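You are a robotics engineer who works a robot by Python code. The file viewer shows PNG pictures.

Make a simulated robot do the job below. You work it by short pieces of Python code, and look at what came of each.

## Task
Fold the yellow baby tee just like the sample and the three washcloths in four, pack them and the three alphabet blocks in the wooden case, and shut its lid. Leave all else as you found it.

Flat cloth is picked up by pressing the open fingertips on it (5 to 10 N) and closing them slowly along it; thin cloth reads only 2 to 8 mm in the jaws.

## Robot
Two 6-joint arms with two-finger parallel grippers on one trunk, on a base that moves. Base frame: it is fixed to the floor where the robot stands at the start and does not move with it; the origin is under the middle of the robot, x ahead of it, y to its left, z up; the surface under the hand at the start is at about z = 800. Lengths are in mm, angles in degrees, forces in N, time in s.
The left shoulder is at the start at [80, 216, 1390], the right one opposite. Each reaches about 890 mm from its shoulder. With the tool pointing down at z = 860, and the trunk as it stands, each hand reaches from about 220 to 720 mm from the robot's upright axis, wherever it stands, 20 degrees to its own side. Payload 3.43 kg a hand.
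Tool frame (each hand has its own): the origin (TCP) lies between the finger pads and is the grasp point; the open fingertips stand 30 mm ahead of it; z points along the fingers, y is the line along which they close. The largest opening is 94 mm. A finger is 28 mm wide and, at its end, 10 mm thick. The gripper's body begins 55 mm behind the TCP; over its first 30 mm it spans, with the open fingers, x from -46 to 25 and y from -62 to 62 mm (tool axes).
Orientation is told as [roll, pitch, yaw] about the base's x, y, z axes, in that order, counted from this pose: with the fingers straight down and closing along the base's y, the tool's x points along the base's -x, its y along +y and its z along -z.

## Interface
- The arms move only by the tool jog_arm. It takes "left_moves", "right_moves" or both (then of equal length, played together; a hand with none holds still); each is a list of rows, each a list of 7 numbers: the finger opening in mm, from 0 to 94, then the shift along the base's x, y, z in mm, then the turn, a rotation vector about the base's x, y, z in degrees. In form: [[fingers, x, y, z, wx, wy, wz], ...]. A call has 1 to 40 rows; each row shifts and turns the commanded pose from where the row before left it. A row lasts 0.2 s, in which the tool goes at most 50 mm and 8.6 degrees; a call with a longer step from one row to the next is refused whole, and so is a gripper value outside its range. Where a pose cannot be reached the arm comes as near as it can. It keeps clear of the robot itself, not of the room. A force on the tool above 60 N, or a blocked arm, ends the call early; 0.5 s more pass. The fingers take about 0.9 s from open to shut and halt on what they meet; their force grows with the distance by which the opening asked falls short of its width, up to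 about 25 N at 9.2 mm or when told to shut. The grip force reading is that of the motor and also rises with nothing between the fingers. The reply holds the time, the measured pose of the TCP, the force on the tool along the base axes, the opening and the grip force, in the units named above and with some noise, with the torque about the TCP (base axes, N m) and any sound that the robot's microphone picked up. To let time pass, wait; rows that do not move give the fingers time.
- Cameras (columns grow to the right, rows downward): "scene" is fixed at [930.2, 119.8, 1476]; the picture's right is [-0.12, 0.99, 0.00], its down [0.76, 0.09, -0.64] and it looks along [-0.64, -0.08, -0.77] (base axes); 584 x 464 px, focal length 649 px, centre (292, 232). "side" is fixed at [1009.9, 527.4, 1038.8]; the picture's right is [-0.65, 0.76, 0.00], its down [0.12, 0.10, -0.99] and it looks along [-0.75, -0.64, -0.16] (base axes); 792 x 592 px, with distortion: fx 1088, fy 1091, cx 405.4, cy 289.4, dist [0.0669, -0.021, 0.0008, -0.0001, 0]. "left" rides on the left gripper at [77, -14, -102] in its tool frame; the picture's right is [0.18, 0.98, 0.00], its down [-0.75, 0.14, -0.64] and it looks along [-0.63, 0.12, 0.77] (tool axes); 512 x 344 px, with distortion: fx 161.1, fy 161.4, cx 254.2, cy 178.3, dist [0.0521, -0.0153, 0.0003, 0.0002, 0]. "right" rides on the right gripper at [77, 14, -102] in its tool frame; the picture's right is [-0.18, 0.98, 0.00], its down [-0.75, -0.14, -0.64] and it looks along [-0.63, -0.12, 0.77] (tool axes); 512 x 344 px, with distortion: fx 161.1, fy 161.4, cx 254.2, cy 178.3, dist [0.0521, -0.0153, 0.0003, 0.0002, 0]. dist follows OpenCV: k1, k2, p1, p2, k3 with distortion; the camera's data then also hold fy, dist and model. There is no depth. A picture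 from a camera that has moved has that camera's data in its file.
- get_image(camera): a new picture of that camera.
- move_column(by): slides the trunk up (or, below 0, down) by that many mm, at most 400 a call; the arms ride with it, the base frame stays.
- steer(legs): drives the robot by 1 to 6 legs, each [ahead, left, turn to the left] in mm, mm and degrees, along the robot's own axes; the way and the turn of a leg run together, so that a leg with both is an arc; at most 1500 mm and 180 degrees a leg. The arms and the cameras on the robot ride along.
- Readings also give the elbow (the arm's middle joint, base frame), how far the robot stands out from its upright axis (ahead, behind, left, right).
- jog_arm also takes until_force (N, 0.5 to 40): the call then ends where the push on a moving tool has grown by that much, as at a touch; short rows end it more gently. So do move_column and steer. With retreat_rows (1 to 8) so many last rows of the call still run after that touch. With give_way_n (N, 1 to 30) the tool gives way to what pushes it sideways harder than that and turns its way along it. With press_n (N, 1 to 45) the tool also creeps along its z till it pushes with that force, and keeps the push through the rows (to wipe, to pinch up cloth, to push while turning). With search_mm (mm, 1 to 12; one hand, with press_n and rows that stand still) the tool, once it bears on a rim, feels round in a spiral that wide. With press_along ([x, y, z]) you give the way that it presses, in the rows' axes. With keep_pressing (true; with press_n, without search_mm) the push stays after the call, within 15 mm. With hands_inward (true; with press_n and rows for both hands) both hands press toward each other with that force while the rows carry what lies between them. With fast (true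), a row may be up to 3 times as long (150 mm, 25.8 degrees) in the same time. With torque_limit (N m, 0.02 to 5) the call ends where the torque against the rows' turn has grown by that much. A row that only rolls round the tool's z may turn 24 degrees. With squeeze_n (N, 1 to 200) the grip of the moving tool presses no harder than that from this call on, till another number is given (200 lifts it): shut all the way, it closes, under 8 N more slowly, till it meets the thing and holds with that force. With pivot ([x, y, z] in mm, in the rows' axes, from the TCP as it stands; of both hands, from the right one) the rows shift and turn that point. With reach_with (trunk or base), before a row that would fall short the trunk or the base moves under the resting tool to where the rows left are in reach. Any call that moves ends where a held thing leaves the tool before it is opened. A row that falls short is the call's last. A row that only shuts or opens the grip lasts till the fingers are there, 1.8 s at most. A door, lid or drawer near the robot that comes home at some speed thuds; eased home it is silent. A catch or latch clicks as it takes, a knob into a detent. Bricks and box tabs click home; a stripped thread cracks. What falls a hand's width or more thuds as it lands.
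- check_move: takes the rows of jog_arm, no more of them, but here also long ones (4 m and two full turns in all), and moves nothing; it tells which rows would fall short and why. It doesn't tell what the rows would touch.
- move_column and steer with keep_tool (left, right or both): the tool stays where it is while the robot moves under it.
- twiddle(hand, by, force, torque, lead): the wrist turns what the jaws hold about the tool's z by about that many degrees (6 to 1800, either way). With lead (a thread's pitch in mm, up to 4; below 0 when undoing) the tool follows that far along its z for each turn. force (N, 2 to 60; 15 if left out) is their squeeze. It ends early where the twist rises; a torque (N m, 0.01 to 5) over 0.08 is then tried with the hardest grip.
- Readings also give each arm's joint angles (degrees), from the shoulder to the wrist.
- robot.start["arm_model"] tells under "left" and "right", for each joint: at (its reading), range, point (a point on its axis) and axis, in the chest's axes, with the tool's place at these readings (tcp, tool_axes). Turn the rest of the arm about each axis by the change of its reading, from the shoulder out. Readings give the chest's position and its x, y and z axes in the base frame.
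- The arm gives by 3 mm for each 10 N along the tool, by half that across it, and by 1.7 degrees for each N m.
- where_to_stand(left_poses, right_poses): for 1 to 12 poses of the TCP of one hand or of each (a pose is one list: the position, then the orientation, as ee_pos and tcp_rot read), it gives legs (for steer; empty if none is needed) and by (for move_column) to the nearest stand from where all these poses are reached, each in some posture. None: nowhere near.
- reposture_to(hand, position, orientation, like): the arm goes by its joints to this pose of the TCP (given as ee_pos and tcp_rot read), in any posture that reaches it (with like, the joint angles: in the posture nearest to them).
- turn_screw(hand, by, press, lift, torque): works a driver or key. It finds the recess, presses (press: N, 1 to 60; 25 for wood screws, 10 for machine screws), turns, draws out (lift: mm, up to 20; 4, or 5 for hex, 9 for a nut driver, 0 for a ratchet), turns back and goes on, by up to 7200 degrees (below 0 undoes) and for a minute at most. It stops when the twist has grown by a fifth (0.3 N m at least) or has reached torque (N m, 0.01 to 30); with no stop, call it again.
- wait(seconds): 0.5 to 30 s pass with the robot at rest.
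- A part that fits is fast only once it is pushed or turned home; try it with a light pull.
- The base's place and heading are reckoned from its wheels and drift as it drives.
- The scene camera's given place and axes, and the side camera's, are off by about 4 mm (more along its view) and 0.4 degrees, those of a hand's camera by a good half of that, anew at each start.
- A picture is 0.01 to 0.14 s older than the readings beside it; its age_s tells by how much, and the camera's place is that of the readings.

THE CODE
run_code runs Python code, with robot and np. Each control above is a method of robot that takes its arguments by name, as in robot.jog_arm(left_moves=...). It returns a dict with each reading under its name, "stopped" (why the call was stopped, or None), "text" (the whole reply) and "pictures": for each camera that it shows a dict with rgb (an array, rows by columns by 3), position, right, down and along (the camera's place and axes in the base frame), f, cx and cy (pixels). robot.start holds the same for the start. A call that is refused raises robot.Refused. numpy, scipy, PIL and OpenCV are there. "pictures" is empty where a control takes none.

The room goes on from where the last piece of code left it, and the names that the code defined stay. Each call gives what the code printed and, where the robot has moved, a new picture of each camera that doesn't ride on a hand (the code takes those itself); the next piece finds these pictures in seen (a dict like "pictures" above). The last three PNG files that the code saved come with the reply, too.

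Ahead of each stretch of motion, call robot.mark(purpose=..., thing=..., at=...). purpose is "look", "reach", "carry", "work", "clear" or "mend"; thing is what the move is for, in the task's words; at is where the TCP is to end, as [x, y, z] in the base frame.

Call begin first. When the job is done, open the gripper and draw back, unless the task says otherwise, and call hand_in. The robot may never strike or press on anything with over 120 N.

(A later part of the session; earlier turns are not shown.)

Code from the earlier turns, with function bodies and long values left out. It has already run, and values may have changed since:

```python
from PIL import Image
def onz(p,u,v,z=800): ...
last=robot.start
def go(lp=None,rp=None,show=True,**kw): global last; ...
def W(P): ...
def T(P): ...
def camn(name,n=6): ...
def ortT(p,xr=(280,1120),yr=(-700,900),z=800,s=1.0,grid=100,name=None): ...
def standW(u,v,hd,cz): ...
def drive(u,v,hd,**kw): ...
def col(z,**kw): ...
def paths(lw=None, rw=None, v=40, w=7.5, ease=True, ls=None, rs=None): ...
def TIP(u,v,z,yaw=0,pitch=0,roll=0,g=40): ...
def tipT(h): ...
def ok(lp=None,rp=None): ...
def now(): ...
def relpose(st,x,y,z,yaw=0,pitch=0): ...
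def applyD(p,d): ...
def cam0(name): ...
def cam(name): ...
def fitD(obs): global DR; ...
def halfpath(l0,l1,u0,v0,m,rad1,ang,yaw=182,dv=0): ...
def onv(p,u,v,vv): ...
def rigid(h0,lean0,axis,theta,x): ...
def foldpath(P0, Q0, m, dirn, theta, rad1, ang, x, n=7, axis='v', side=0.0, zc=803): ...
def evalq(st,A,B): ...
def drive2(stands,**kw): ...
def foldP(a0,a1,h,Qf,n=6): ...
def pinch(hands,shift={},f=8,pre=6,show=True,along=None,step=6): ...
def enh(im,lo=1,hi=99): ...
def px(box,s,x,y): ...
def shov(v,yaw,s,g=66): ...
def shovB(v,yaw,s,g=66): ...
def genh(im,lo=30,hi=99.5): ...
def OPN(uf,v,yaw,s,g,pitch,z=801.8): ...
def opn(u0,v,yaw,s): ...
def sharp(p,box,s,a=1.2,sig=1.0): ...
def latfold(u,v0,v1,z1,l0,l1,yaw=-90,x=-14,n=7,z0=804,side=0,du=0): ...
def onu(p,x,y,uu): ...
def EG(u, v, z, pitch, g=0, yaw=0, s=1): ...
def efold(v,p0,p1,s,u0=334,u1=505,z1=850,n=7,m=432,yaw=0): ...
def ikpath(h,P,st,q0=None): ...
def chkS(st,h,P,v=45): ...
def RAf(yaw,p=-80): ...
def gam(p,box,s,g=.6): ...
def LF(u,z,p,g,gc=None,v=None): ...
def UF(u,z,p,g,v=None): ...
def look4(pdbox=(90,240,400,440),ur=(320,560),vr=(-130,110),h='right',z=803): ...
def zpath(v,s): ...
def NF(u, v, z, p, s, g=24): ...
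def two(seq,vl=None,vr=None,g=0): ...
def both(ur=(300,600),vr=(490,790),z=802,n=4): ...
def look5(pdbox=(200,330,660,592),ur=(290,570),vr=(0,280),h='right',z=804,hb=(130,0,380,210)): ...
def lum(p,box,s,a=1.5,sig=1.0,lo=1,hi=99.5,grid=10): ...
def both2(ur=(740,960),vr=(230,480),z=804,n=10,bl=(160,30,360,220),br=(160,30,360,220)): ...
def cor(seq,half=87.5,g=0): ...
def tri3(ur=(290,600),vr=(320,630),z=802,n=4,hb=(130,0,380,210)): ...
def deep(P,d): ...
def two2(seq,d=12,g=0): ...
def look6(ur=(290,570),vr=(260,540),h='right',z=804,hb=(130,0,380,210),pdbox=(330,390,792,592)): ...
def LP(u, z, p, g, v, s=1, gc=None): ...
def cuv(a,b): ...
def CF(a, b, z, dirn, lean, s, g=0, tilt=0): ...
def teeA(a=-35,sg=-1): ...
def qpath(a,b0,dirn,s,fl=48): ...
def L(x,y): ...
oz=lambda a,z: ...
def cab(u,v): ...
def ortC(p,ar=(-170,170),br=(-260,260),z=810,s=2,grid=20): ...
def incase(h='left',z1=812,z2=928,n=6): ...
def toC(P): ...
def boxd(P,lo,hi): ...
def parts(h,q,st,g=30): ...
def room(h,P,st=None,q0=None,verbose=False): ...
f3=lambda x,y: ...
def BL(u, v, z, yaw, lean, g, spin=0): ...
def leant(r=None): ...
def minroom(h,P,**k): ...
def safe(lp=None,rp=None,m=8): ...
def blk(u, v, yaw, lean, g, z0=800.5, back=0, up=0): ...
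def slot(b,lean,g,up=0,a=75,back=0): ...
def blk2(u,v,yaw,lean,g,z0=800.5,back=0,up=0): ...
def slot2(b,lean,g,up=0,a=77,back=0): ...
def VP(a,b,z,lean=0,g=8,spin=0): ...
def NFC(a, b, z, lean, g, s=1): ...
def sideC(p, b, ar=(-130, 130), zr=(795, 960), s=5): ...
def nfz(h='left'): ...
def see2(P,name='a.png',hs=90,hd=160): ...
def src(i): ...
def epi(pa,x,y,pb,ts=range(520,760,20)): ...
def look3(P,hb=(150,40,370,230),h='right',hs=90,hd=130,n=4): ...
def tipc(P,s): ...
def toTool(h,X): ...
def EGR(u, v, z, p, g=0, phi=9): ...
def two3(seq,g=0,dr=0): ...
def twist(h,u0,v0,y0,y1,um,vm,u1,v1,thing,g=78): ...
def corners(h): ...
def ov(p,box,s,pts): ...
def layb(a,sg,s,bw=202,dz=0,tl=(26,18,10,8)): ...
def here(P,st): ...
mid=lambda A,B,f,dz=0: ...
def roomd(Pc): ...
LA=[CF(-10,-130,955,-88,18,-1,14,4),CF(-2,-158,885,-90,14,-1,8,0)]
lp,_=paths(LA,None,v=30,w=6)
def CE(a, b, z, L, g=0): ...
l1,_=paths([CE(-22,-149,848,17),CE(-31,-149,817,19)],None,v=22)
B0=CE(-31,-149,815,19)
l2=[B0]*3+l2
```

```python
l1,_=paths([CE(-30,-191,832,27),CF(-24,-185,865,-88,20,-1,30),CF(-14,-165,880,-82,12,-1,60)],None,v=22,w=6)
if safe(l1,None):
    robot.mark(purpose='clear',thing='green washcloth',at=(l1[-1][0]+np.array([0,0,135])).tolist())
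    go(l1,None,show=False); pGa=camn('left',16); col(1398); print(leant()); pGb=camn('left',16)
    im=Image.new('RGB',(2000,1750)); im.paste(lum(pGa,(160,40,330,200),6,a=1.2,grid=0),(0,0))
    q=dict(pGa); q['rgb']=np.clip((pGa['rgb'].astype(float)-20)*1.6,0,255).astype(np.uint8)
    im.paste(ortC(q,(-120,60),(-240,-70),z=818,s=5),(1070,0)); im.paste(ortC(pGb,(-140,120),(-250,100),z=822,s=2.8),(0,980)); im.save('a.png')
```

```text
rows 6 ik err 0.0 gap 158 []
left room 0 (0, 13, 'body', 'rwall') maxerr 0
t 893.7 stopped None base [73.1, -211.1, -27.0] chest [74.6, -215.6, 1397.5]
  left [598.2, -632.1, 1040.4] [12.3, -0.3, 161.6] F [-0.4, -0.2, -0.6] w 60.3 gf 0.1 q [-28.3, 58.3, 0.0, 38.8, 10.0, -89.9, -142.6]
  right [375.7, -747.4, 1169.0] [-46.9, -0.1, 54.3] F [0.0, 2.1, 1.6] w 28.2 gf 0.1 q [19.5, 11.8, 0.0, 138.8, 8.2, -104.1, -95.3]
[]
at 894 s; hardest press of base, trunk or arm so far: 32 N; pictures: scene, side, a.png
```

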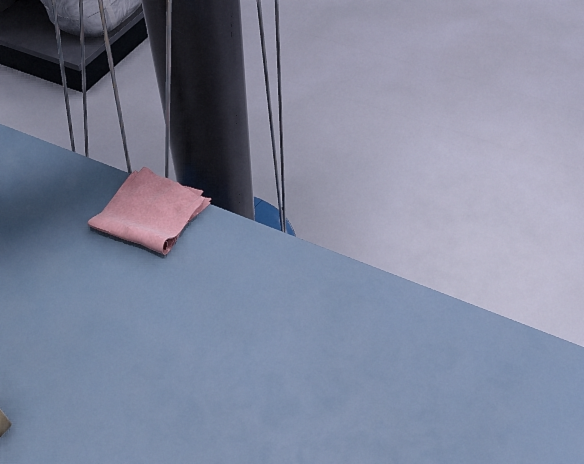

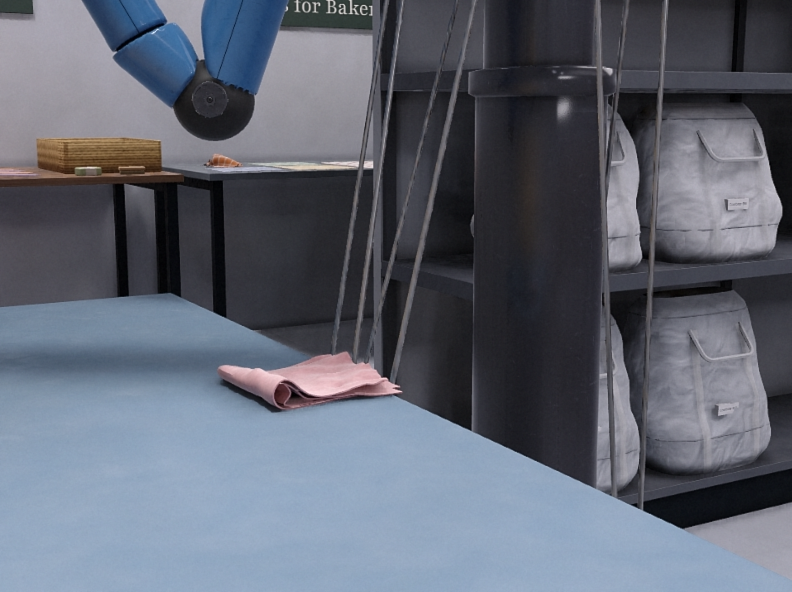

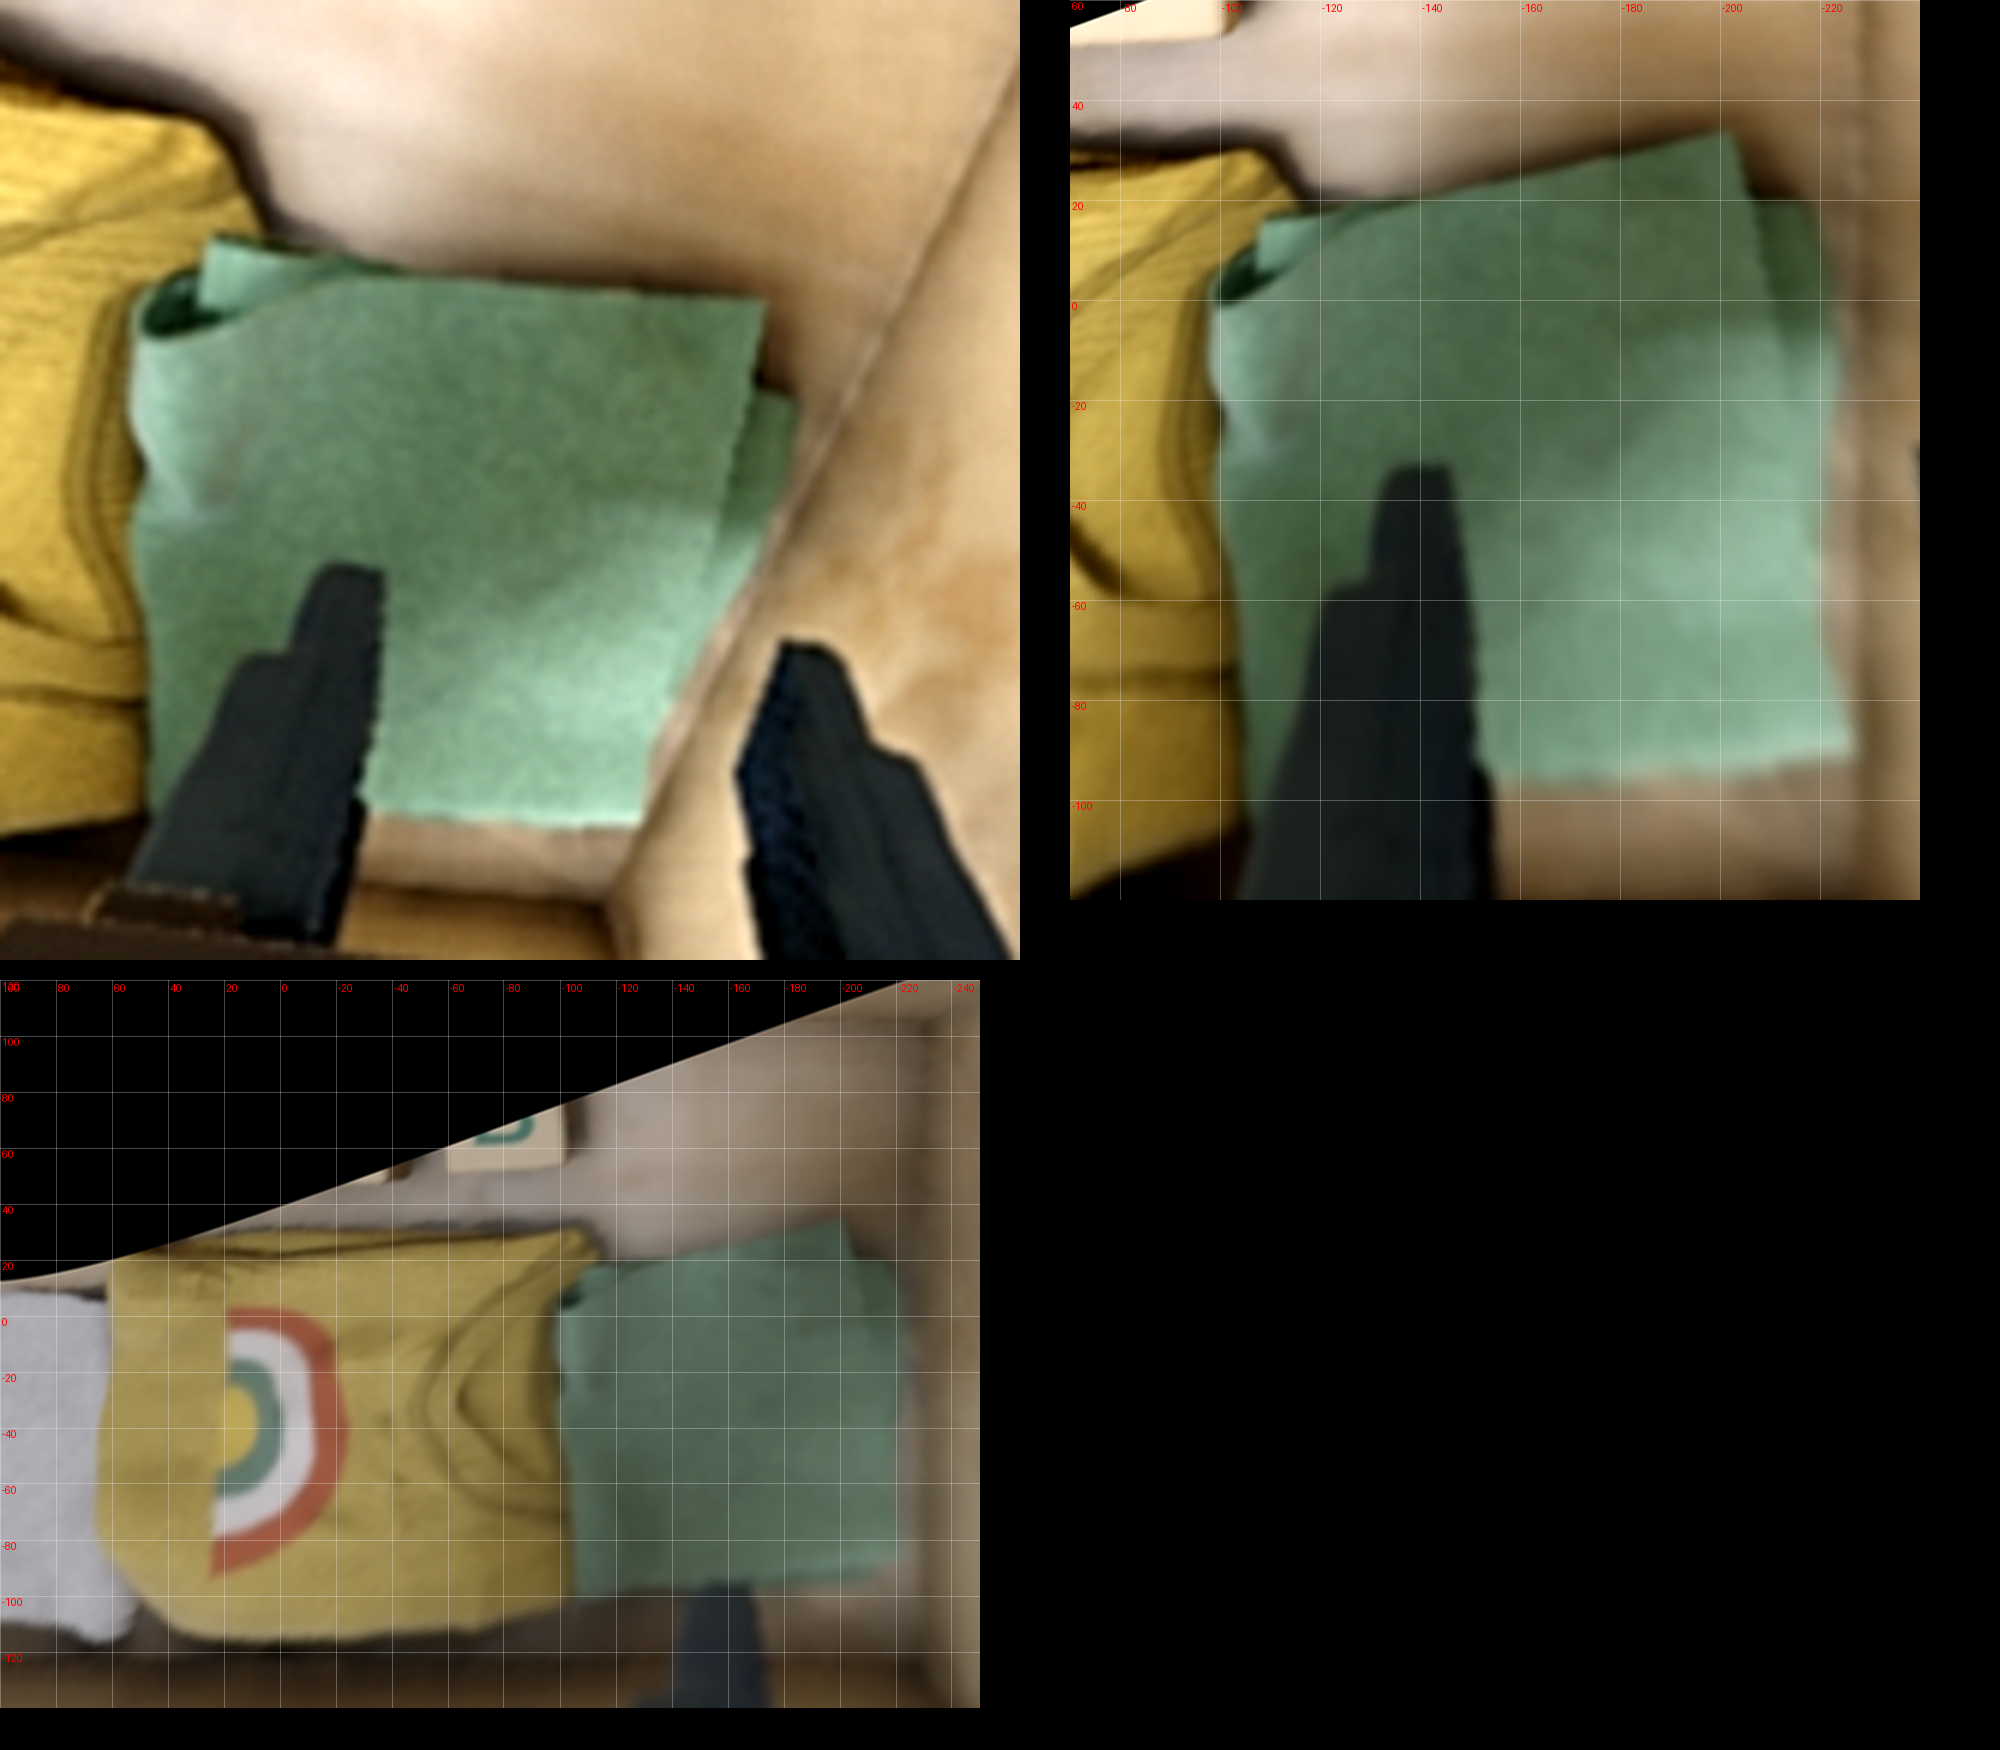

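```python
def layp(a,s,tl=(15,11,6,4)):
    P=[(150,1050,24,tl[0]),(170,1000,18,tl[1]),(192,946,14,tl[2]),(202,930,13,tl[3]),(180,908,19,3),(156,893,25,2),(132,876,31,0),(114,859,35,0),(96,848,38,0),(90,842,40,0)]
    return [CF(a,b,z,90,l,s,0,t) for b,z,l,t in P]
for stv in(-100,-150,-200,-250):
  for cz in(1260,1310,1360):
    st=standW(135,stv,-8,cz); P=layp(38,-1); q0=[0,30,0,80,0,-100,20]
    R_=room('left',P,st,q0); E,Qs=ikpath('left',P,st,q0); Qs=np.array(Qs)
    print(stv,cz,max(E),sorted([x[1:] for x in R_ if x[2]!='fing'])[:1],Qs[:,2].min(),int(np.abs(Qs[:,4]).max()),Qs[:,5].min(),Qs[:,5].max())
```

```text
-100 1260 62 [(8, 'cam', 'front')] 12 114 7 29
-100 1310 76 [(5, 'cam', 'front')] 12 109 9 31
-100 1360 92 [(8, 'cam', 'front')] 12 104 11 32
-150 1260 41 [(23, 'cam', 'front')] 12 115 2 26
-150 1310 55 [(14, 'cam', 'front')] 12 111 4 28
-150 1360 72 [(9, 'cam', 'front')] 12 106 6 30
-200 1260 22 [(24, 'body', 'back')] 12 115 -3 24
-200 1310 37 [(26, 'cam', 'front')] 12 112 -1 26
-200 1360 55 [(16, 'cam', 'front')] 12 107 1 28
-250 1260 10 [(24, 'body', 'back')] 12 115 -7 21
-250 1310 21 [(24, 'body', 'back')] 12 112 -6 23
-250 1360 39 [(26, 'cam', 'front')] 12 107 -4 26
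at 894 s; hardest press of base, trunk or arm so far: 32 N; pictures: none, as the robot has not moved
```

```python
def layp(a,s):
    P=[(150,1050,26,19),(170,1000,22,16),(192,946,18,13),(201,930,17,12),(180,908,21,10),(156,893,26,7),(132,876,31,4),(114,859,35,1),(96,848,38,0),(90,842,40,0)]
    return [CF(a,b,z,90,l,s,0,t) for b,z,l,t in P]
for h,stvs in(('left',(-200,-250,-300)),('right',(0,-60,-120))):
 for stv in stvs:
  for hd in(-16,-8):
   for cz in(1250,1290):
    st=standW(135,stv,hd,cz); P=layp(38,-1); q0=[0,30,0,80,0,-100,20]
    R_=room(h,P,st,q0); E,Qs=ikpath(h,P,st,q0); Qs=np.array(Qs)
    print(h,stv,hd,cz,max(E),sorted([x[1:] for x in R_ if x[2]!='fing'])[:1],Qs[:,2].min(),int(np.abs(Qs[:,4]).max()),Qs[:,5].min(),Qs[:,5].max())
print(last['stands out'])
```

```text
left -200 -16 1250 20 [(23, 'wrist', 'back')] 28 115 -5 19
left -200 -16 1290 7 [(24, 'body', 'back')] 12 115 -3 25
left -200 -8 1250 19 [(25, 'body', 'back')] 13 115 -2 23
left -200 -8 1290 31 [(27, 'body', 'back')] 12 112 0 25
left -250 -16 1250 19 [(23, 'wrist', 'back')] 44 115 -9 10
left -250 -16 1290 1 [(23, 'wrist', 'back')] 33 115 -7 16
left -250 -8 1250 3 [(24, 'body', 'back')] 12 115 -7 21
left -250 -8 1290 15 [(25, 'body', 'back')] 12 112 -5 22
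left -300 -16 1250 16 [(23, 'wrist', 'back')] 53 115 -14 4
left -300 -16 1290 0 [(23, 'wrist', 'back')] 45 114 -12 9
left -300 -8 1250 0 [(23, 'wrist', 'back')] 35 115 -11 10
left -300 -8 1290 1 [(24, 'body', 'back')] 12 111 -9 20
right 0 -16 1250 37 [(28, 'cam', 'front')] 12 96 -7 15
right 0 -16 1290 48 [(22, 'cam', 'front')] 12 93 -9 13
right 0 -8 1250 12 [(27, 'body', 'back')] 12 103 -8 18
right 0 -8 1290 24 [(28, 'body', 'back')] 12 99 -10 16
right -60 -16 1250 34 [(30, 'cam', 'front')] 12 93 -3 18
right -60 -16 1290 45 [(24, 'cam', 'front')] 12 89 -5 18
right -60 -8 1250 9 [(27, 'body', 'back')] 12 100 -4 22
right -60 -8 1290 21 [(29, 'body', 'back')] 12 96 -6 20
right -120 -16 1250 35 [(30, 'cam', 'front')] 12 88 1 23
right -120 -16 1290 47 [(23, 'cam', 'front')] 12 85 -1 23
right -120 -8 1250 10 [(27, 'body', 'back')] 12 96 0 25
right -120 -8 1290 22 [(34, 'body', 'back')] 12 92 -2 23
[760.0, 390.0, 380.0, 430.0]
at 894 s; hardest press of base, trunk or arm so far: 32 N; pictures: none, as the robot has not moved
```

```python
robot.mark(purpose='reach',thing='pink washcloth',at=TIP(374,-30,808,-150,0,0,78)[0].tolist())
drive(-113,-130,0); print(tipT('left'),tipT('right'),leant())
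LA=[TIP(450,-130,960,-160,-8,0,70),TIP(378,-32,872,-150,0,0,78)]
lp,_=paths(LA,None,v=40)
if safe(lp,None):
    go(lp,None); pl=camn('left',8); ps=camn('scene',6); pd=camn('side',4)
    im=Image.new('RGB',(1950,1400)); im.paste(ortT(pl,(280,500),(-140,80),z=810,s=3.4,grid=20),(0,0)); im.paste(ortT(ps,(280,500),(-140,80),z=810,s=3.4,grid=20),(760,0)); im.paste(sharp(pd,(200,320,420,430),5,.5),(0,770)); im.save('a.png')
```

```text
t 896.2 stopped None base [-153.4, -89.4, -20.0] chest [-152.9, -87.4, 1397.6]
  left [417.3, -438.0, 1041.9] [12.3, -0.2, 168.5] F [0.5, 1.2, 1.4] w 60.3 gf 0.1 q [-28.3, 58.2, 0.0, 39.1, 10.0, -90.1, -142.6]
  right [210.4, -579.1, 1170.4] [-47.0, -0.1, 61.3] F [0.1, 2.3, 2.8] w 28.2 gf 0.0 q [19.6, 11.9, 0.0, 138.9, 8.2, -104.2, -95.3]
stand [-115. -135.] -0.5
[ 540.4 -279.9 1012.6] [ 413.3 -479.1 1149.9] []
rows 10 ik err 0.0 gap 173 []
left room 0 (0, 143, 'fing', 'front') maxerr 0
t 898.7 stopped None base [-153.2, -89.6, -20.0] chest [-151.5, -88.3, 1397.5]
  left [346.3, -157.1, 900.7] [-0.1, 0.1, -169.6] F [0.2, 1.0, 1.3] w 77.4 gf 0.1 q [-15.1, 11.9, 0.0, 94.7, -0.2, -106.5, -134.6]
  right [211.7, -579.9, 1169.8] [-47.0, -0.1, 61.3] F [-1.5, 1.6, 3.4] w 28.2 gf 0.0 q [19.6, 11.9, 0.0, 138.9, 8.2, -104.2, -95.3]
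at 899 s; hardest press of base, trunk or arm so far: 32 N; pictures: scene, side, a.png
```

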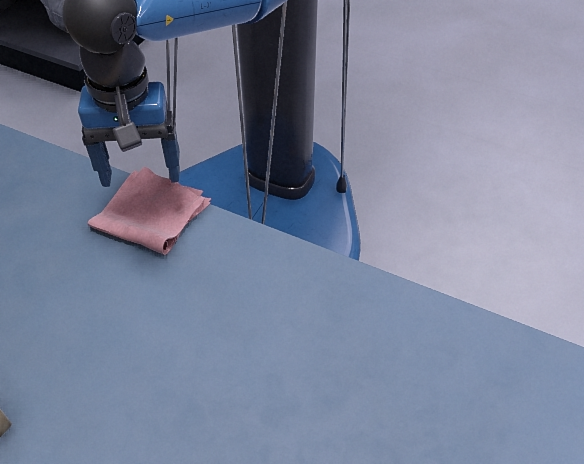

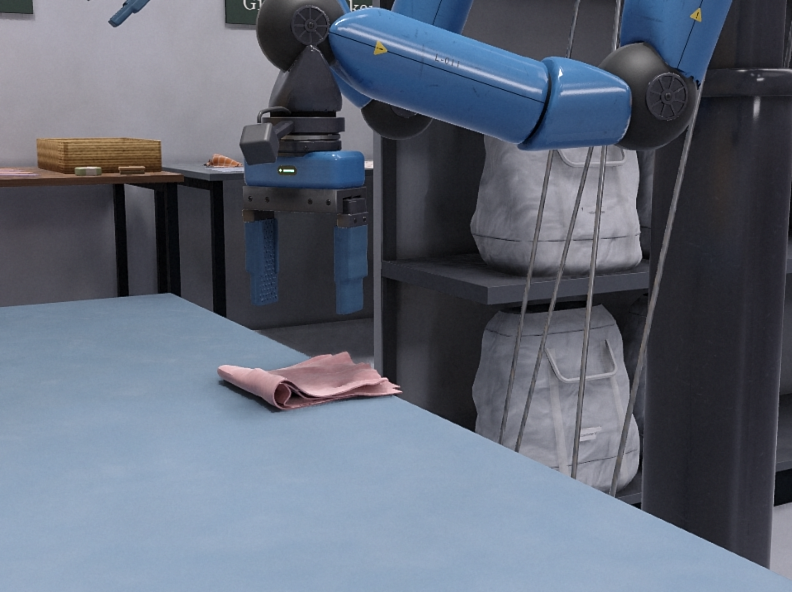

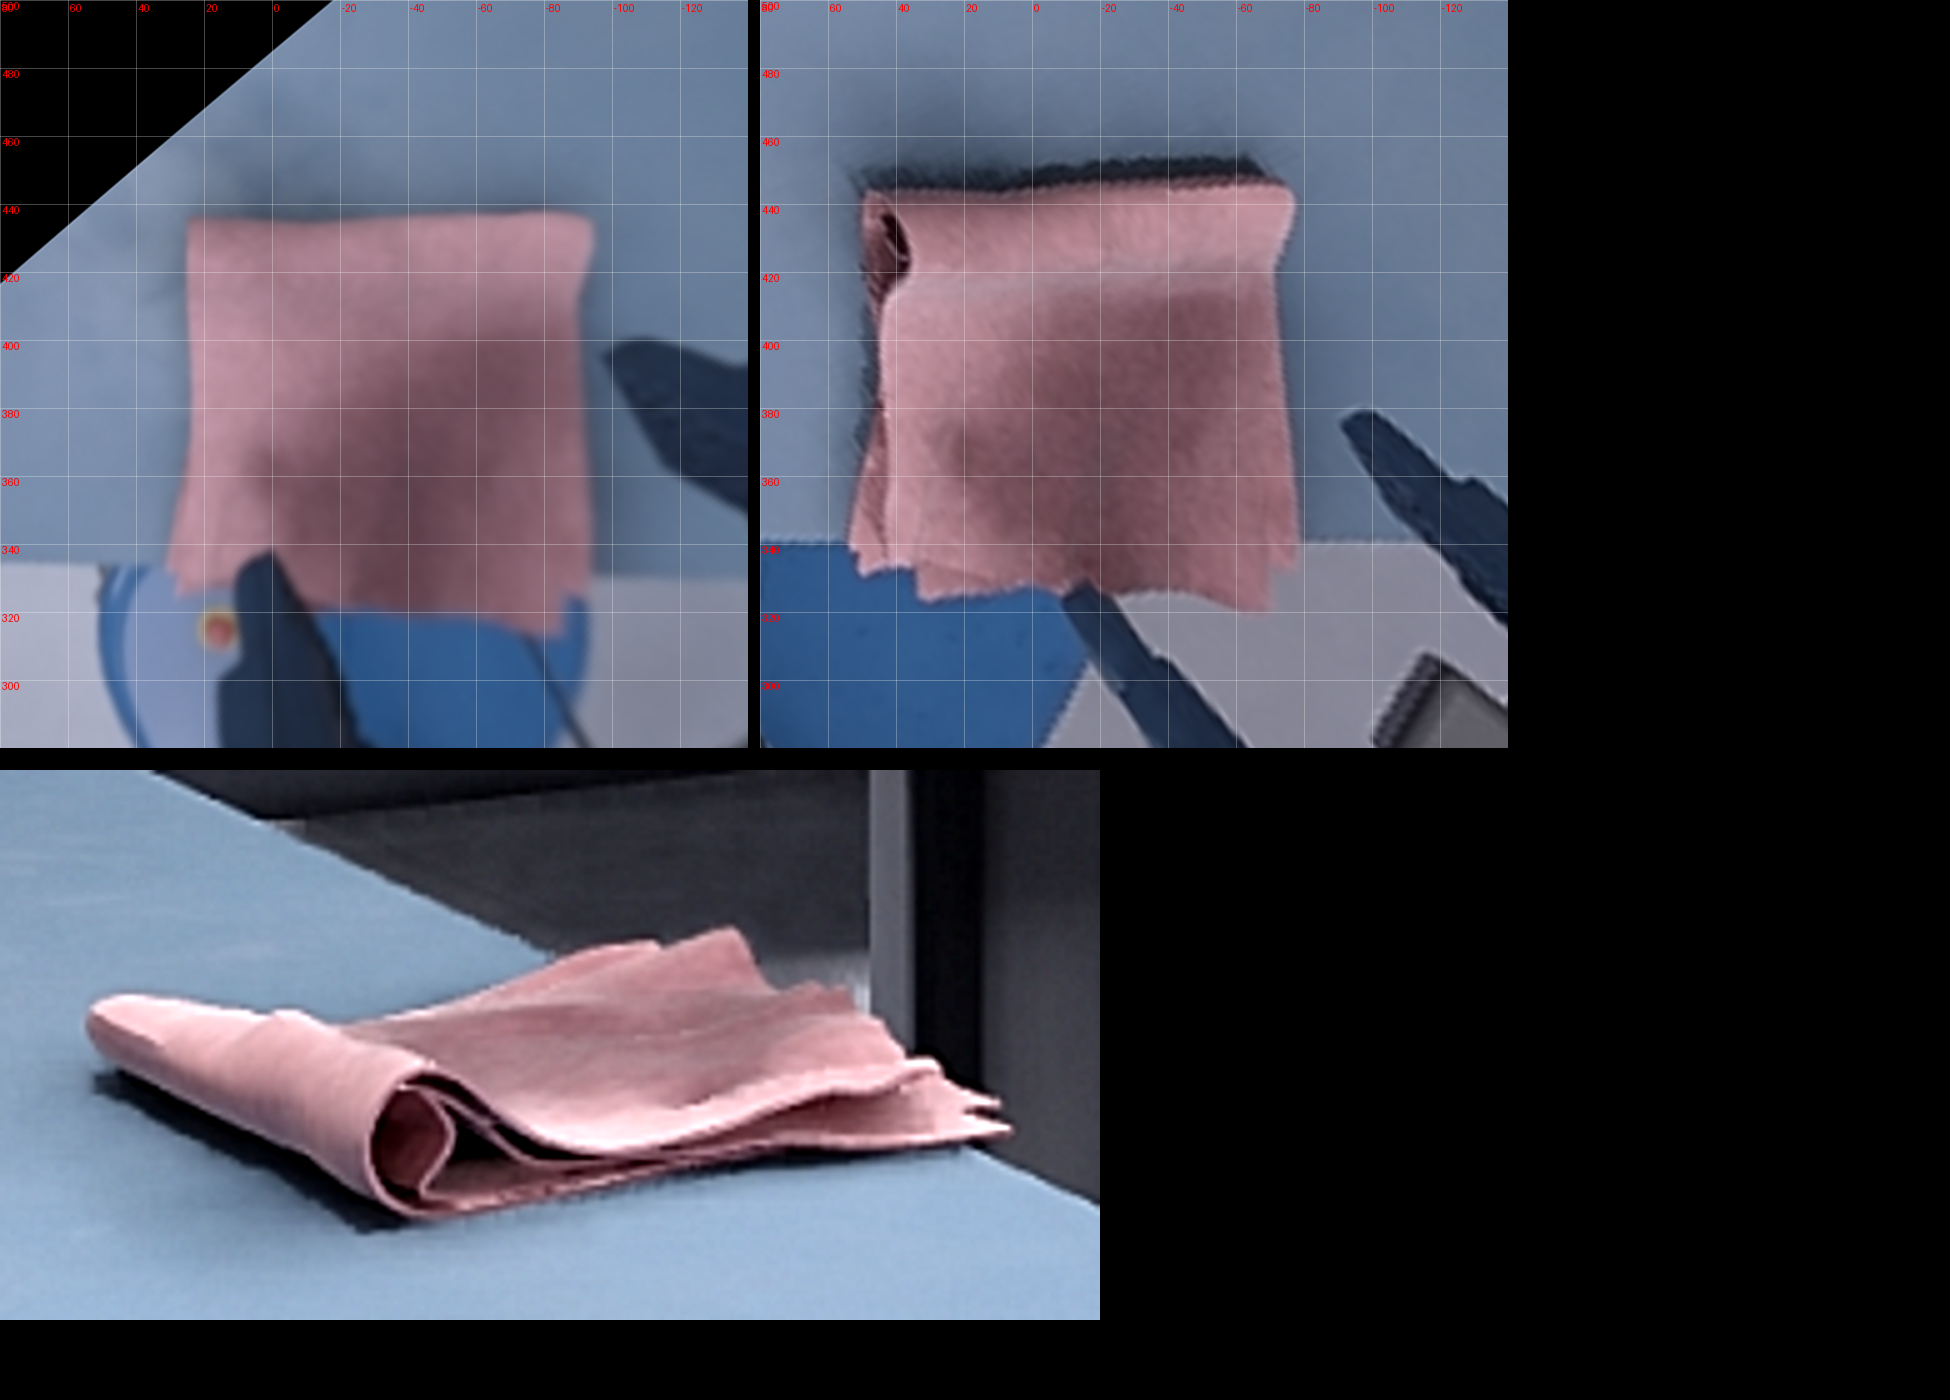

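```python
twist('left',374,-33,-150,30,434,-33,360,-33,'pink washcloth')
pd,ps,pl=look5((160,300,460,450),(270,500),(-150,80),h='left',z=808,hb=(130,0,380,210))
```

```text
4 31
rows 12 ik err 0.0 gap 319 []
left room 4 (0, 91, 'body', 'table') maxerr 0
rows 35 ik err 0.0 gap 318 []
t 906.7 stopped None base [-153.1, -89.6, -20.0] chest [-152.4, -88.1, 1397.6]
  left [330.6, -152.9, 834.2] [-0.5, -0.3, 10.6] F [3.3, -0.8, 6.5] w 77.4 gf 0.1 q [-15.7, 8.4, 0.0, 87.2, 0.2, -95.1, 46.2]
  right [211.0, -579.7, 1170.2] [-47.0, -0.1, 61.3] F [-1.2, 2.0, 4.4] w 28.2 gf 0.0 q [19.6, 11.9, 0.0, 138.9, 8.2, -104.2, -95.3]
[362.9 -33.9 804.2]
at 907 s; hardest press of base, trunk or arm so far: 32 N; pictures: scene, side, a.png
```

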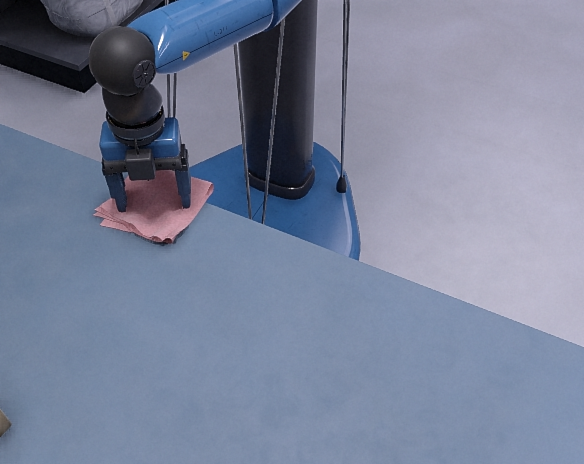

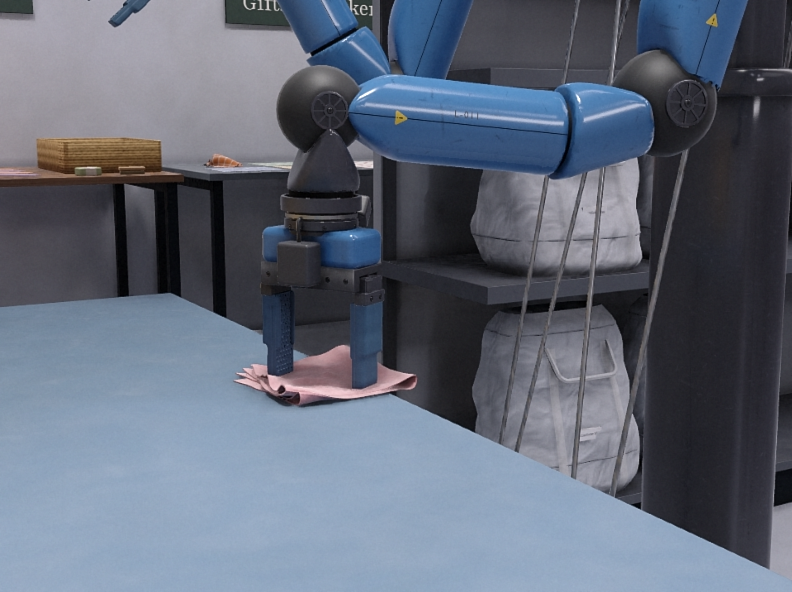

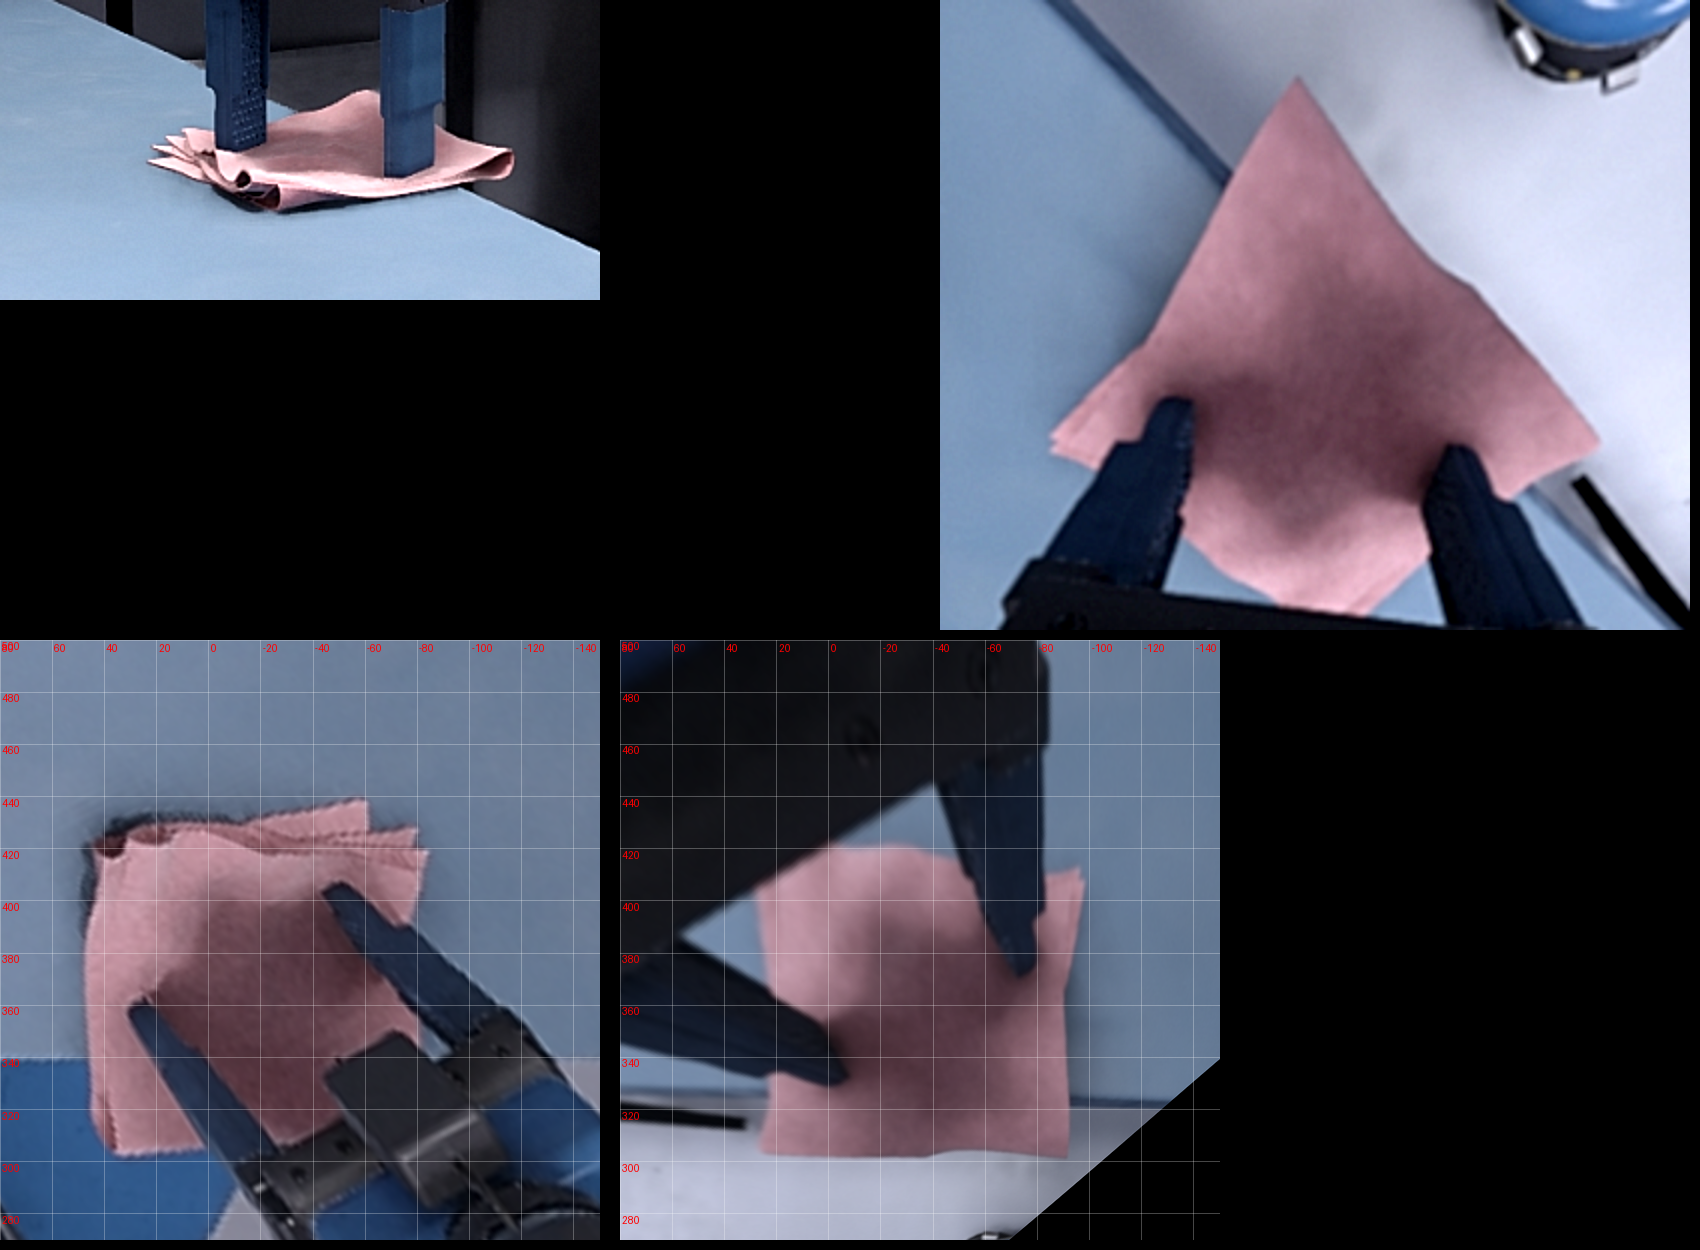

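```python
VP_=-32
LA=[TIP(363,-34,838,26,0,0,78),EG(345,VP_,880,-16,74,72,-1),EG(305,VP_,886,-44,68,26,-1),EG(270,VP_,864,-68,64,3,-1),EG(265,VP_,828,-79,64,0,-1),EG(278,VP_,809,-82,64,0,-1)]
lp,_=paths(LA,None,v=40,w=8.2)
if safe(lp,None):
    robot.mark(purpose='reach',thing='pink washcloth',at=EG(326,VP_,808,-82,0,0,-1)[0].tolist())
    go(lp,None); pl=camn('left',8); ps=camn('scene',8); pd=camn('side',4)
    E_=W(np.array([[u,v,800.5] for v in range(-130,100,12) for u in(328,336)]))
    pts=np.vstack([corners('left'),E_])
    im=Image.new('RGB',(2000,1750)); im.paste(gam(pl,(180,0,330,220),5,.8),(0,0)); im.paste(ov(ps,(85,100,235,250),8,pts),(760,0)); im.paste(Image.fromarray(pl['rgb']).resize((896,602),Image.BICUBIC),(0,1120)); im.paste(ov(pd,(230,300,480,420),4,pts),(920,1220)); im.save('a.png')
```

```text
rows 21 ik err 0.0 gap 196 []
left room 0 (0, 115, 'body', 'table') maxerr 0
t 912.1 stopped None base [-153.1, -89.6, -20.0] chest [-151.7, -88.2, 1397.5]
  left [221.8, -111.0, 809.9] [82.5, 0.2, -109.4] F [1.0, 0.4, -1.9] w 65.4 gf 0.1 q [-55.9, -22.5, 0.0, 77.6, -104.0, -58.4, 36.4]
  right [211.5, -579.8, 1169.8] [-47.0, -0.1, 61.3] F [0.7, 2.3, 2.7] w 28.2 gf 0.1 q [19.6, 11.9, 0.0, 138.9, 8.2, -104.2, -95.3]
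at 912 s; hardest press of base, trunk or arm so far: 32 N; pictures: scene, side, a.png
```

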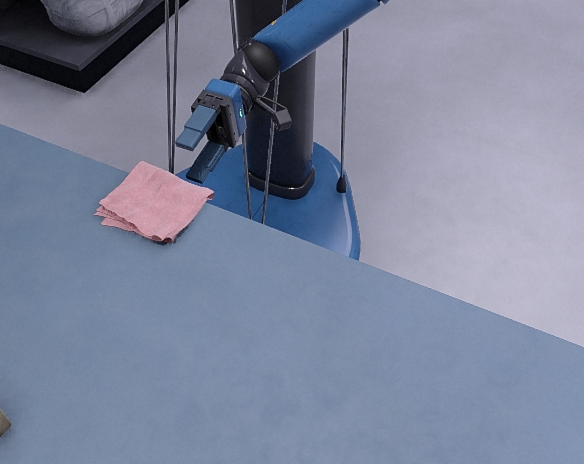

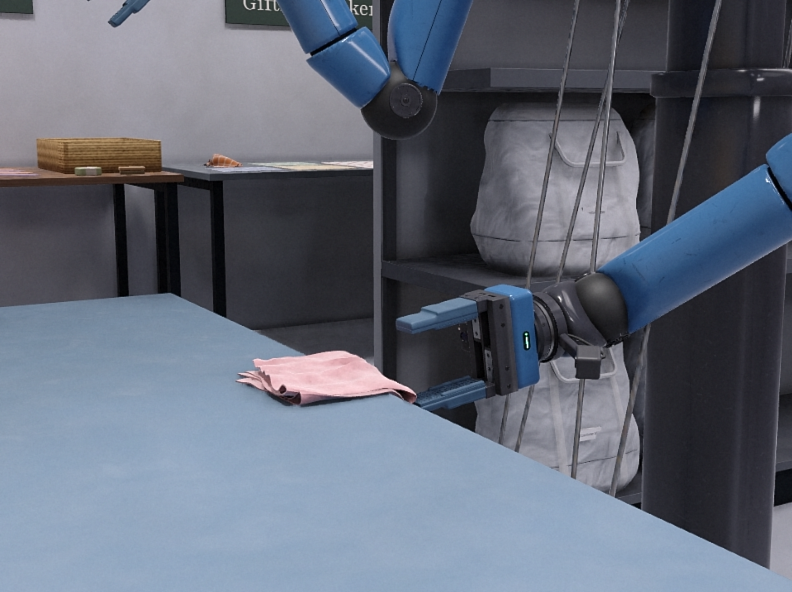

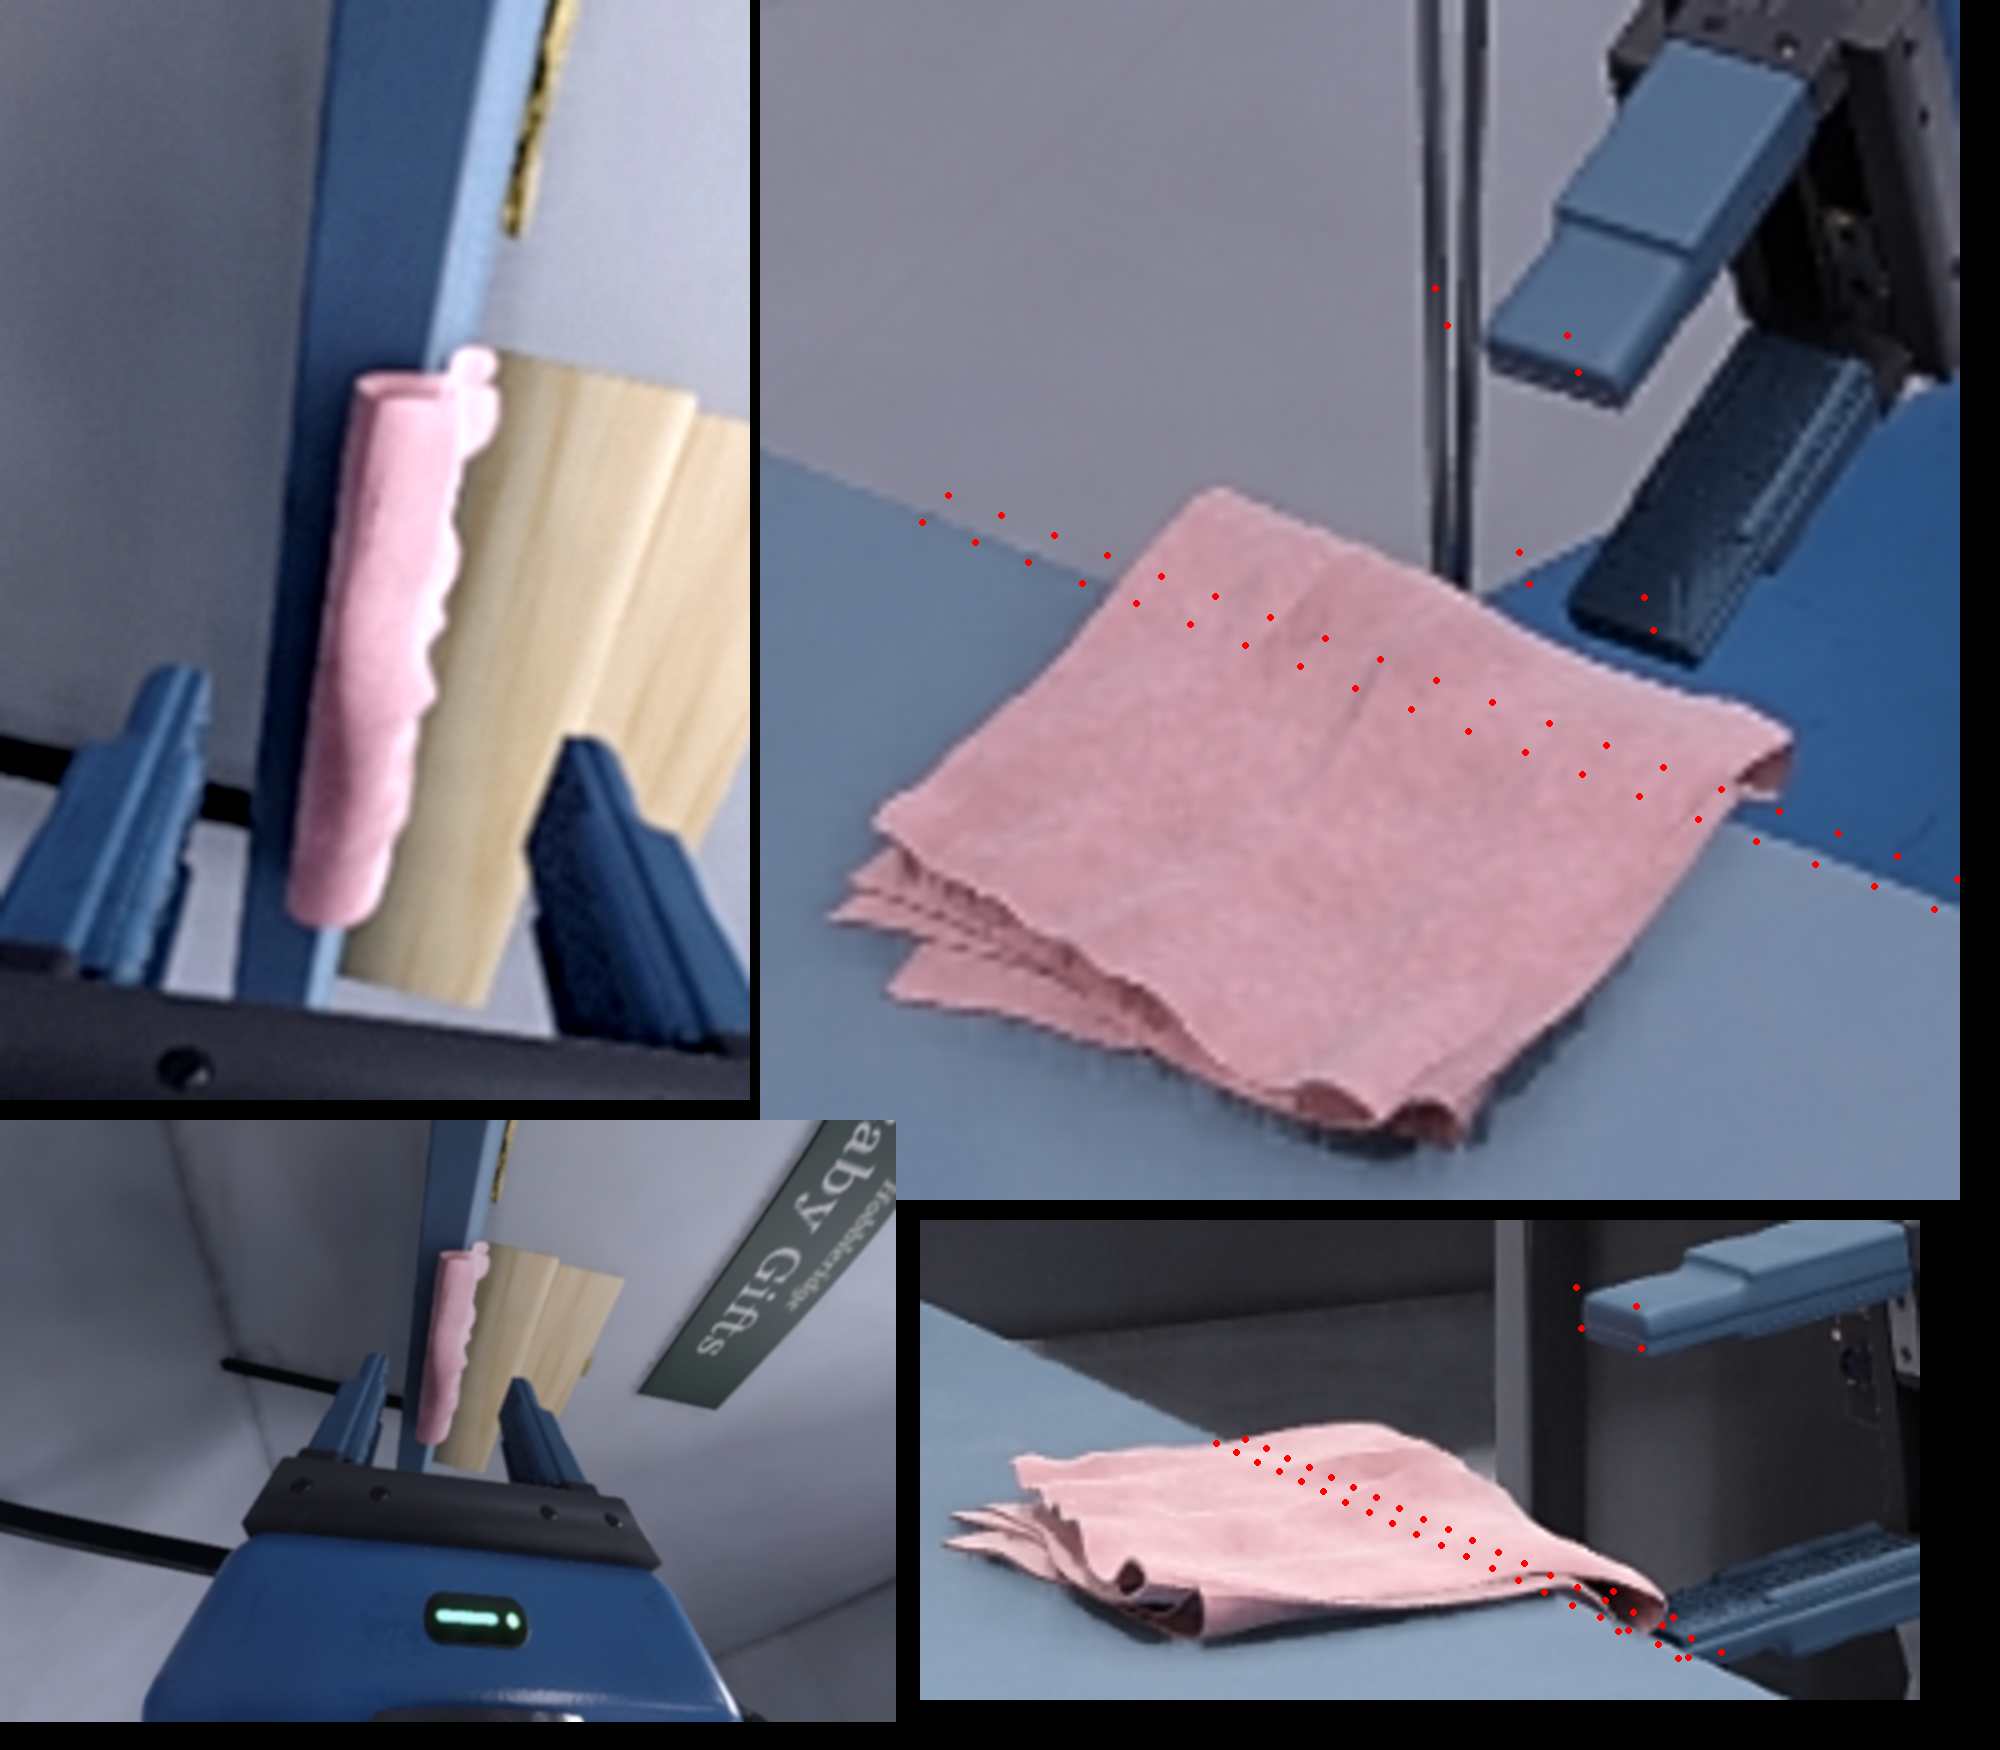

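```python
print('far leg foot',np.round(T(onz(pl,128,138,z=0))))
for uu in(370,400): print('near leg',uu,onu(pl,5,222,uu),onu(pl,125,252,uu))
seqL=[(292,807,64),(307,806,62),(320,805,58),(325.5,805,46),(327,805,32),(327.5,805.5,17),(327.5,806,0),(327.5,806,0)]
lp=[EG(u,VP_,z,-82,g,0,-1) for u,z,g in seqL]
if ok(lp,None):
    go(lp,None,squeeze_n=16); pl=camn('left',8); ps=camn('scene',6); pd=camn('side',4)
    im=Image.new('RGB',(2000,1100)); im.paste(gam(pl,(180,0,330,220),5,.8),(0,0)); im.paste(ortT(ps,(260,470),(-120,90),z=808,s=2.7,grid=20),(760,0)); im.paste(sharp(pd,(230,300,480,420),4,.5),(760,600)); im.save('a.png')
```

```text
far leg foot [ 997. -557.    0.]
near leg 370 [ 370. -543.   68.] [ 370. -576.  446.]
near leg 400 [ 400. -621.  -30.] [ 400. -658.  398.]
rows 8 ik err 0.0 gap 311 []
t 915.4 stopped None base [-153.2, -89.6, -20.0] chest [-151.6, -88.2, 1397.5]
  left [268.2, -127.7, 806.5] [82.6, 0.1, -109.4] F [-0.2, 0.7, -0.1] w 7.8 gf 16.3 q [-41.7, -17.8, 0.0, 73.8, -114.4, -47.1, 40.3]
  right [211.6, -579.8, 1169.9] [-47.0, -0.1, 61.3] F [0.7, 2.3, 2.9] w 28.2 gf 0.0 q [19.5, 11.9, 0.0, 138.9, 8.2, -104.2, -95.3]
at 916 s; hardest press of base, trunk or arm so far: 32 N; pictures: scene, side, a.png
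```

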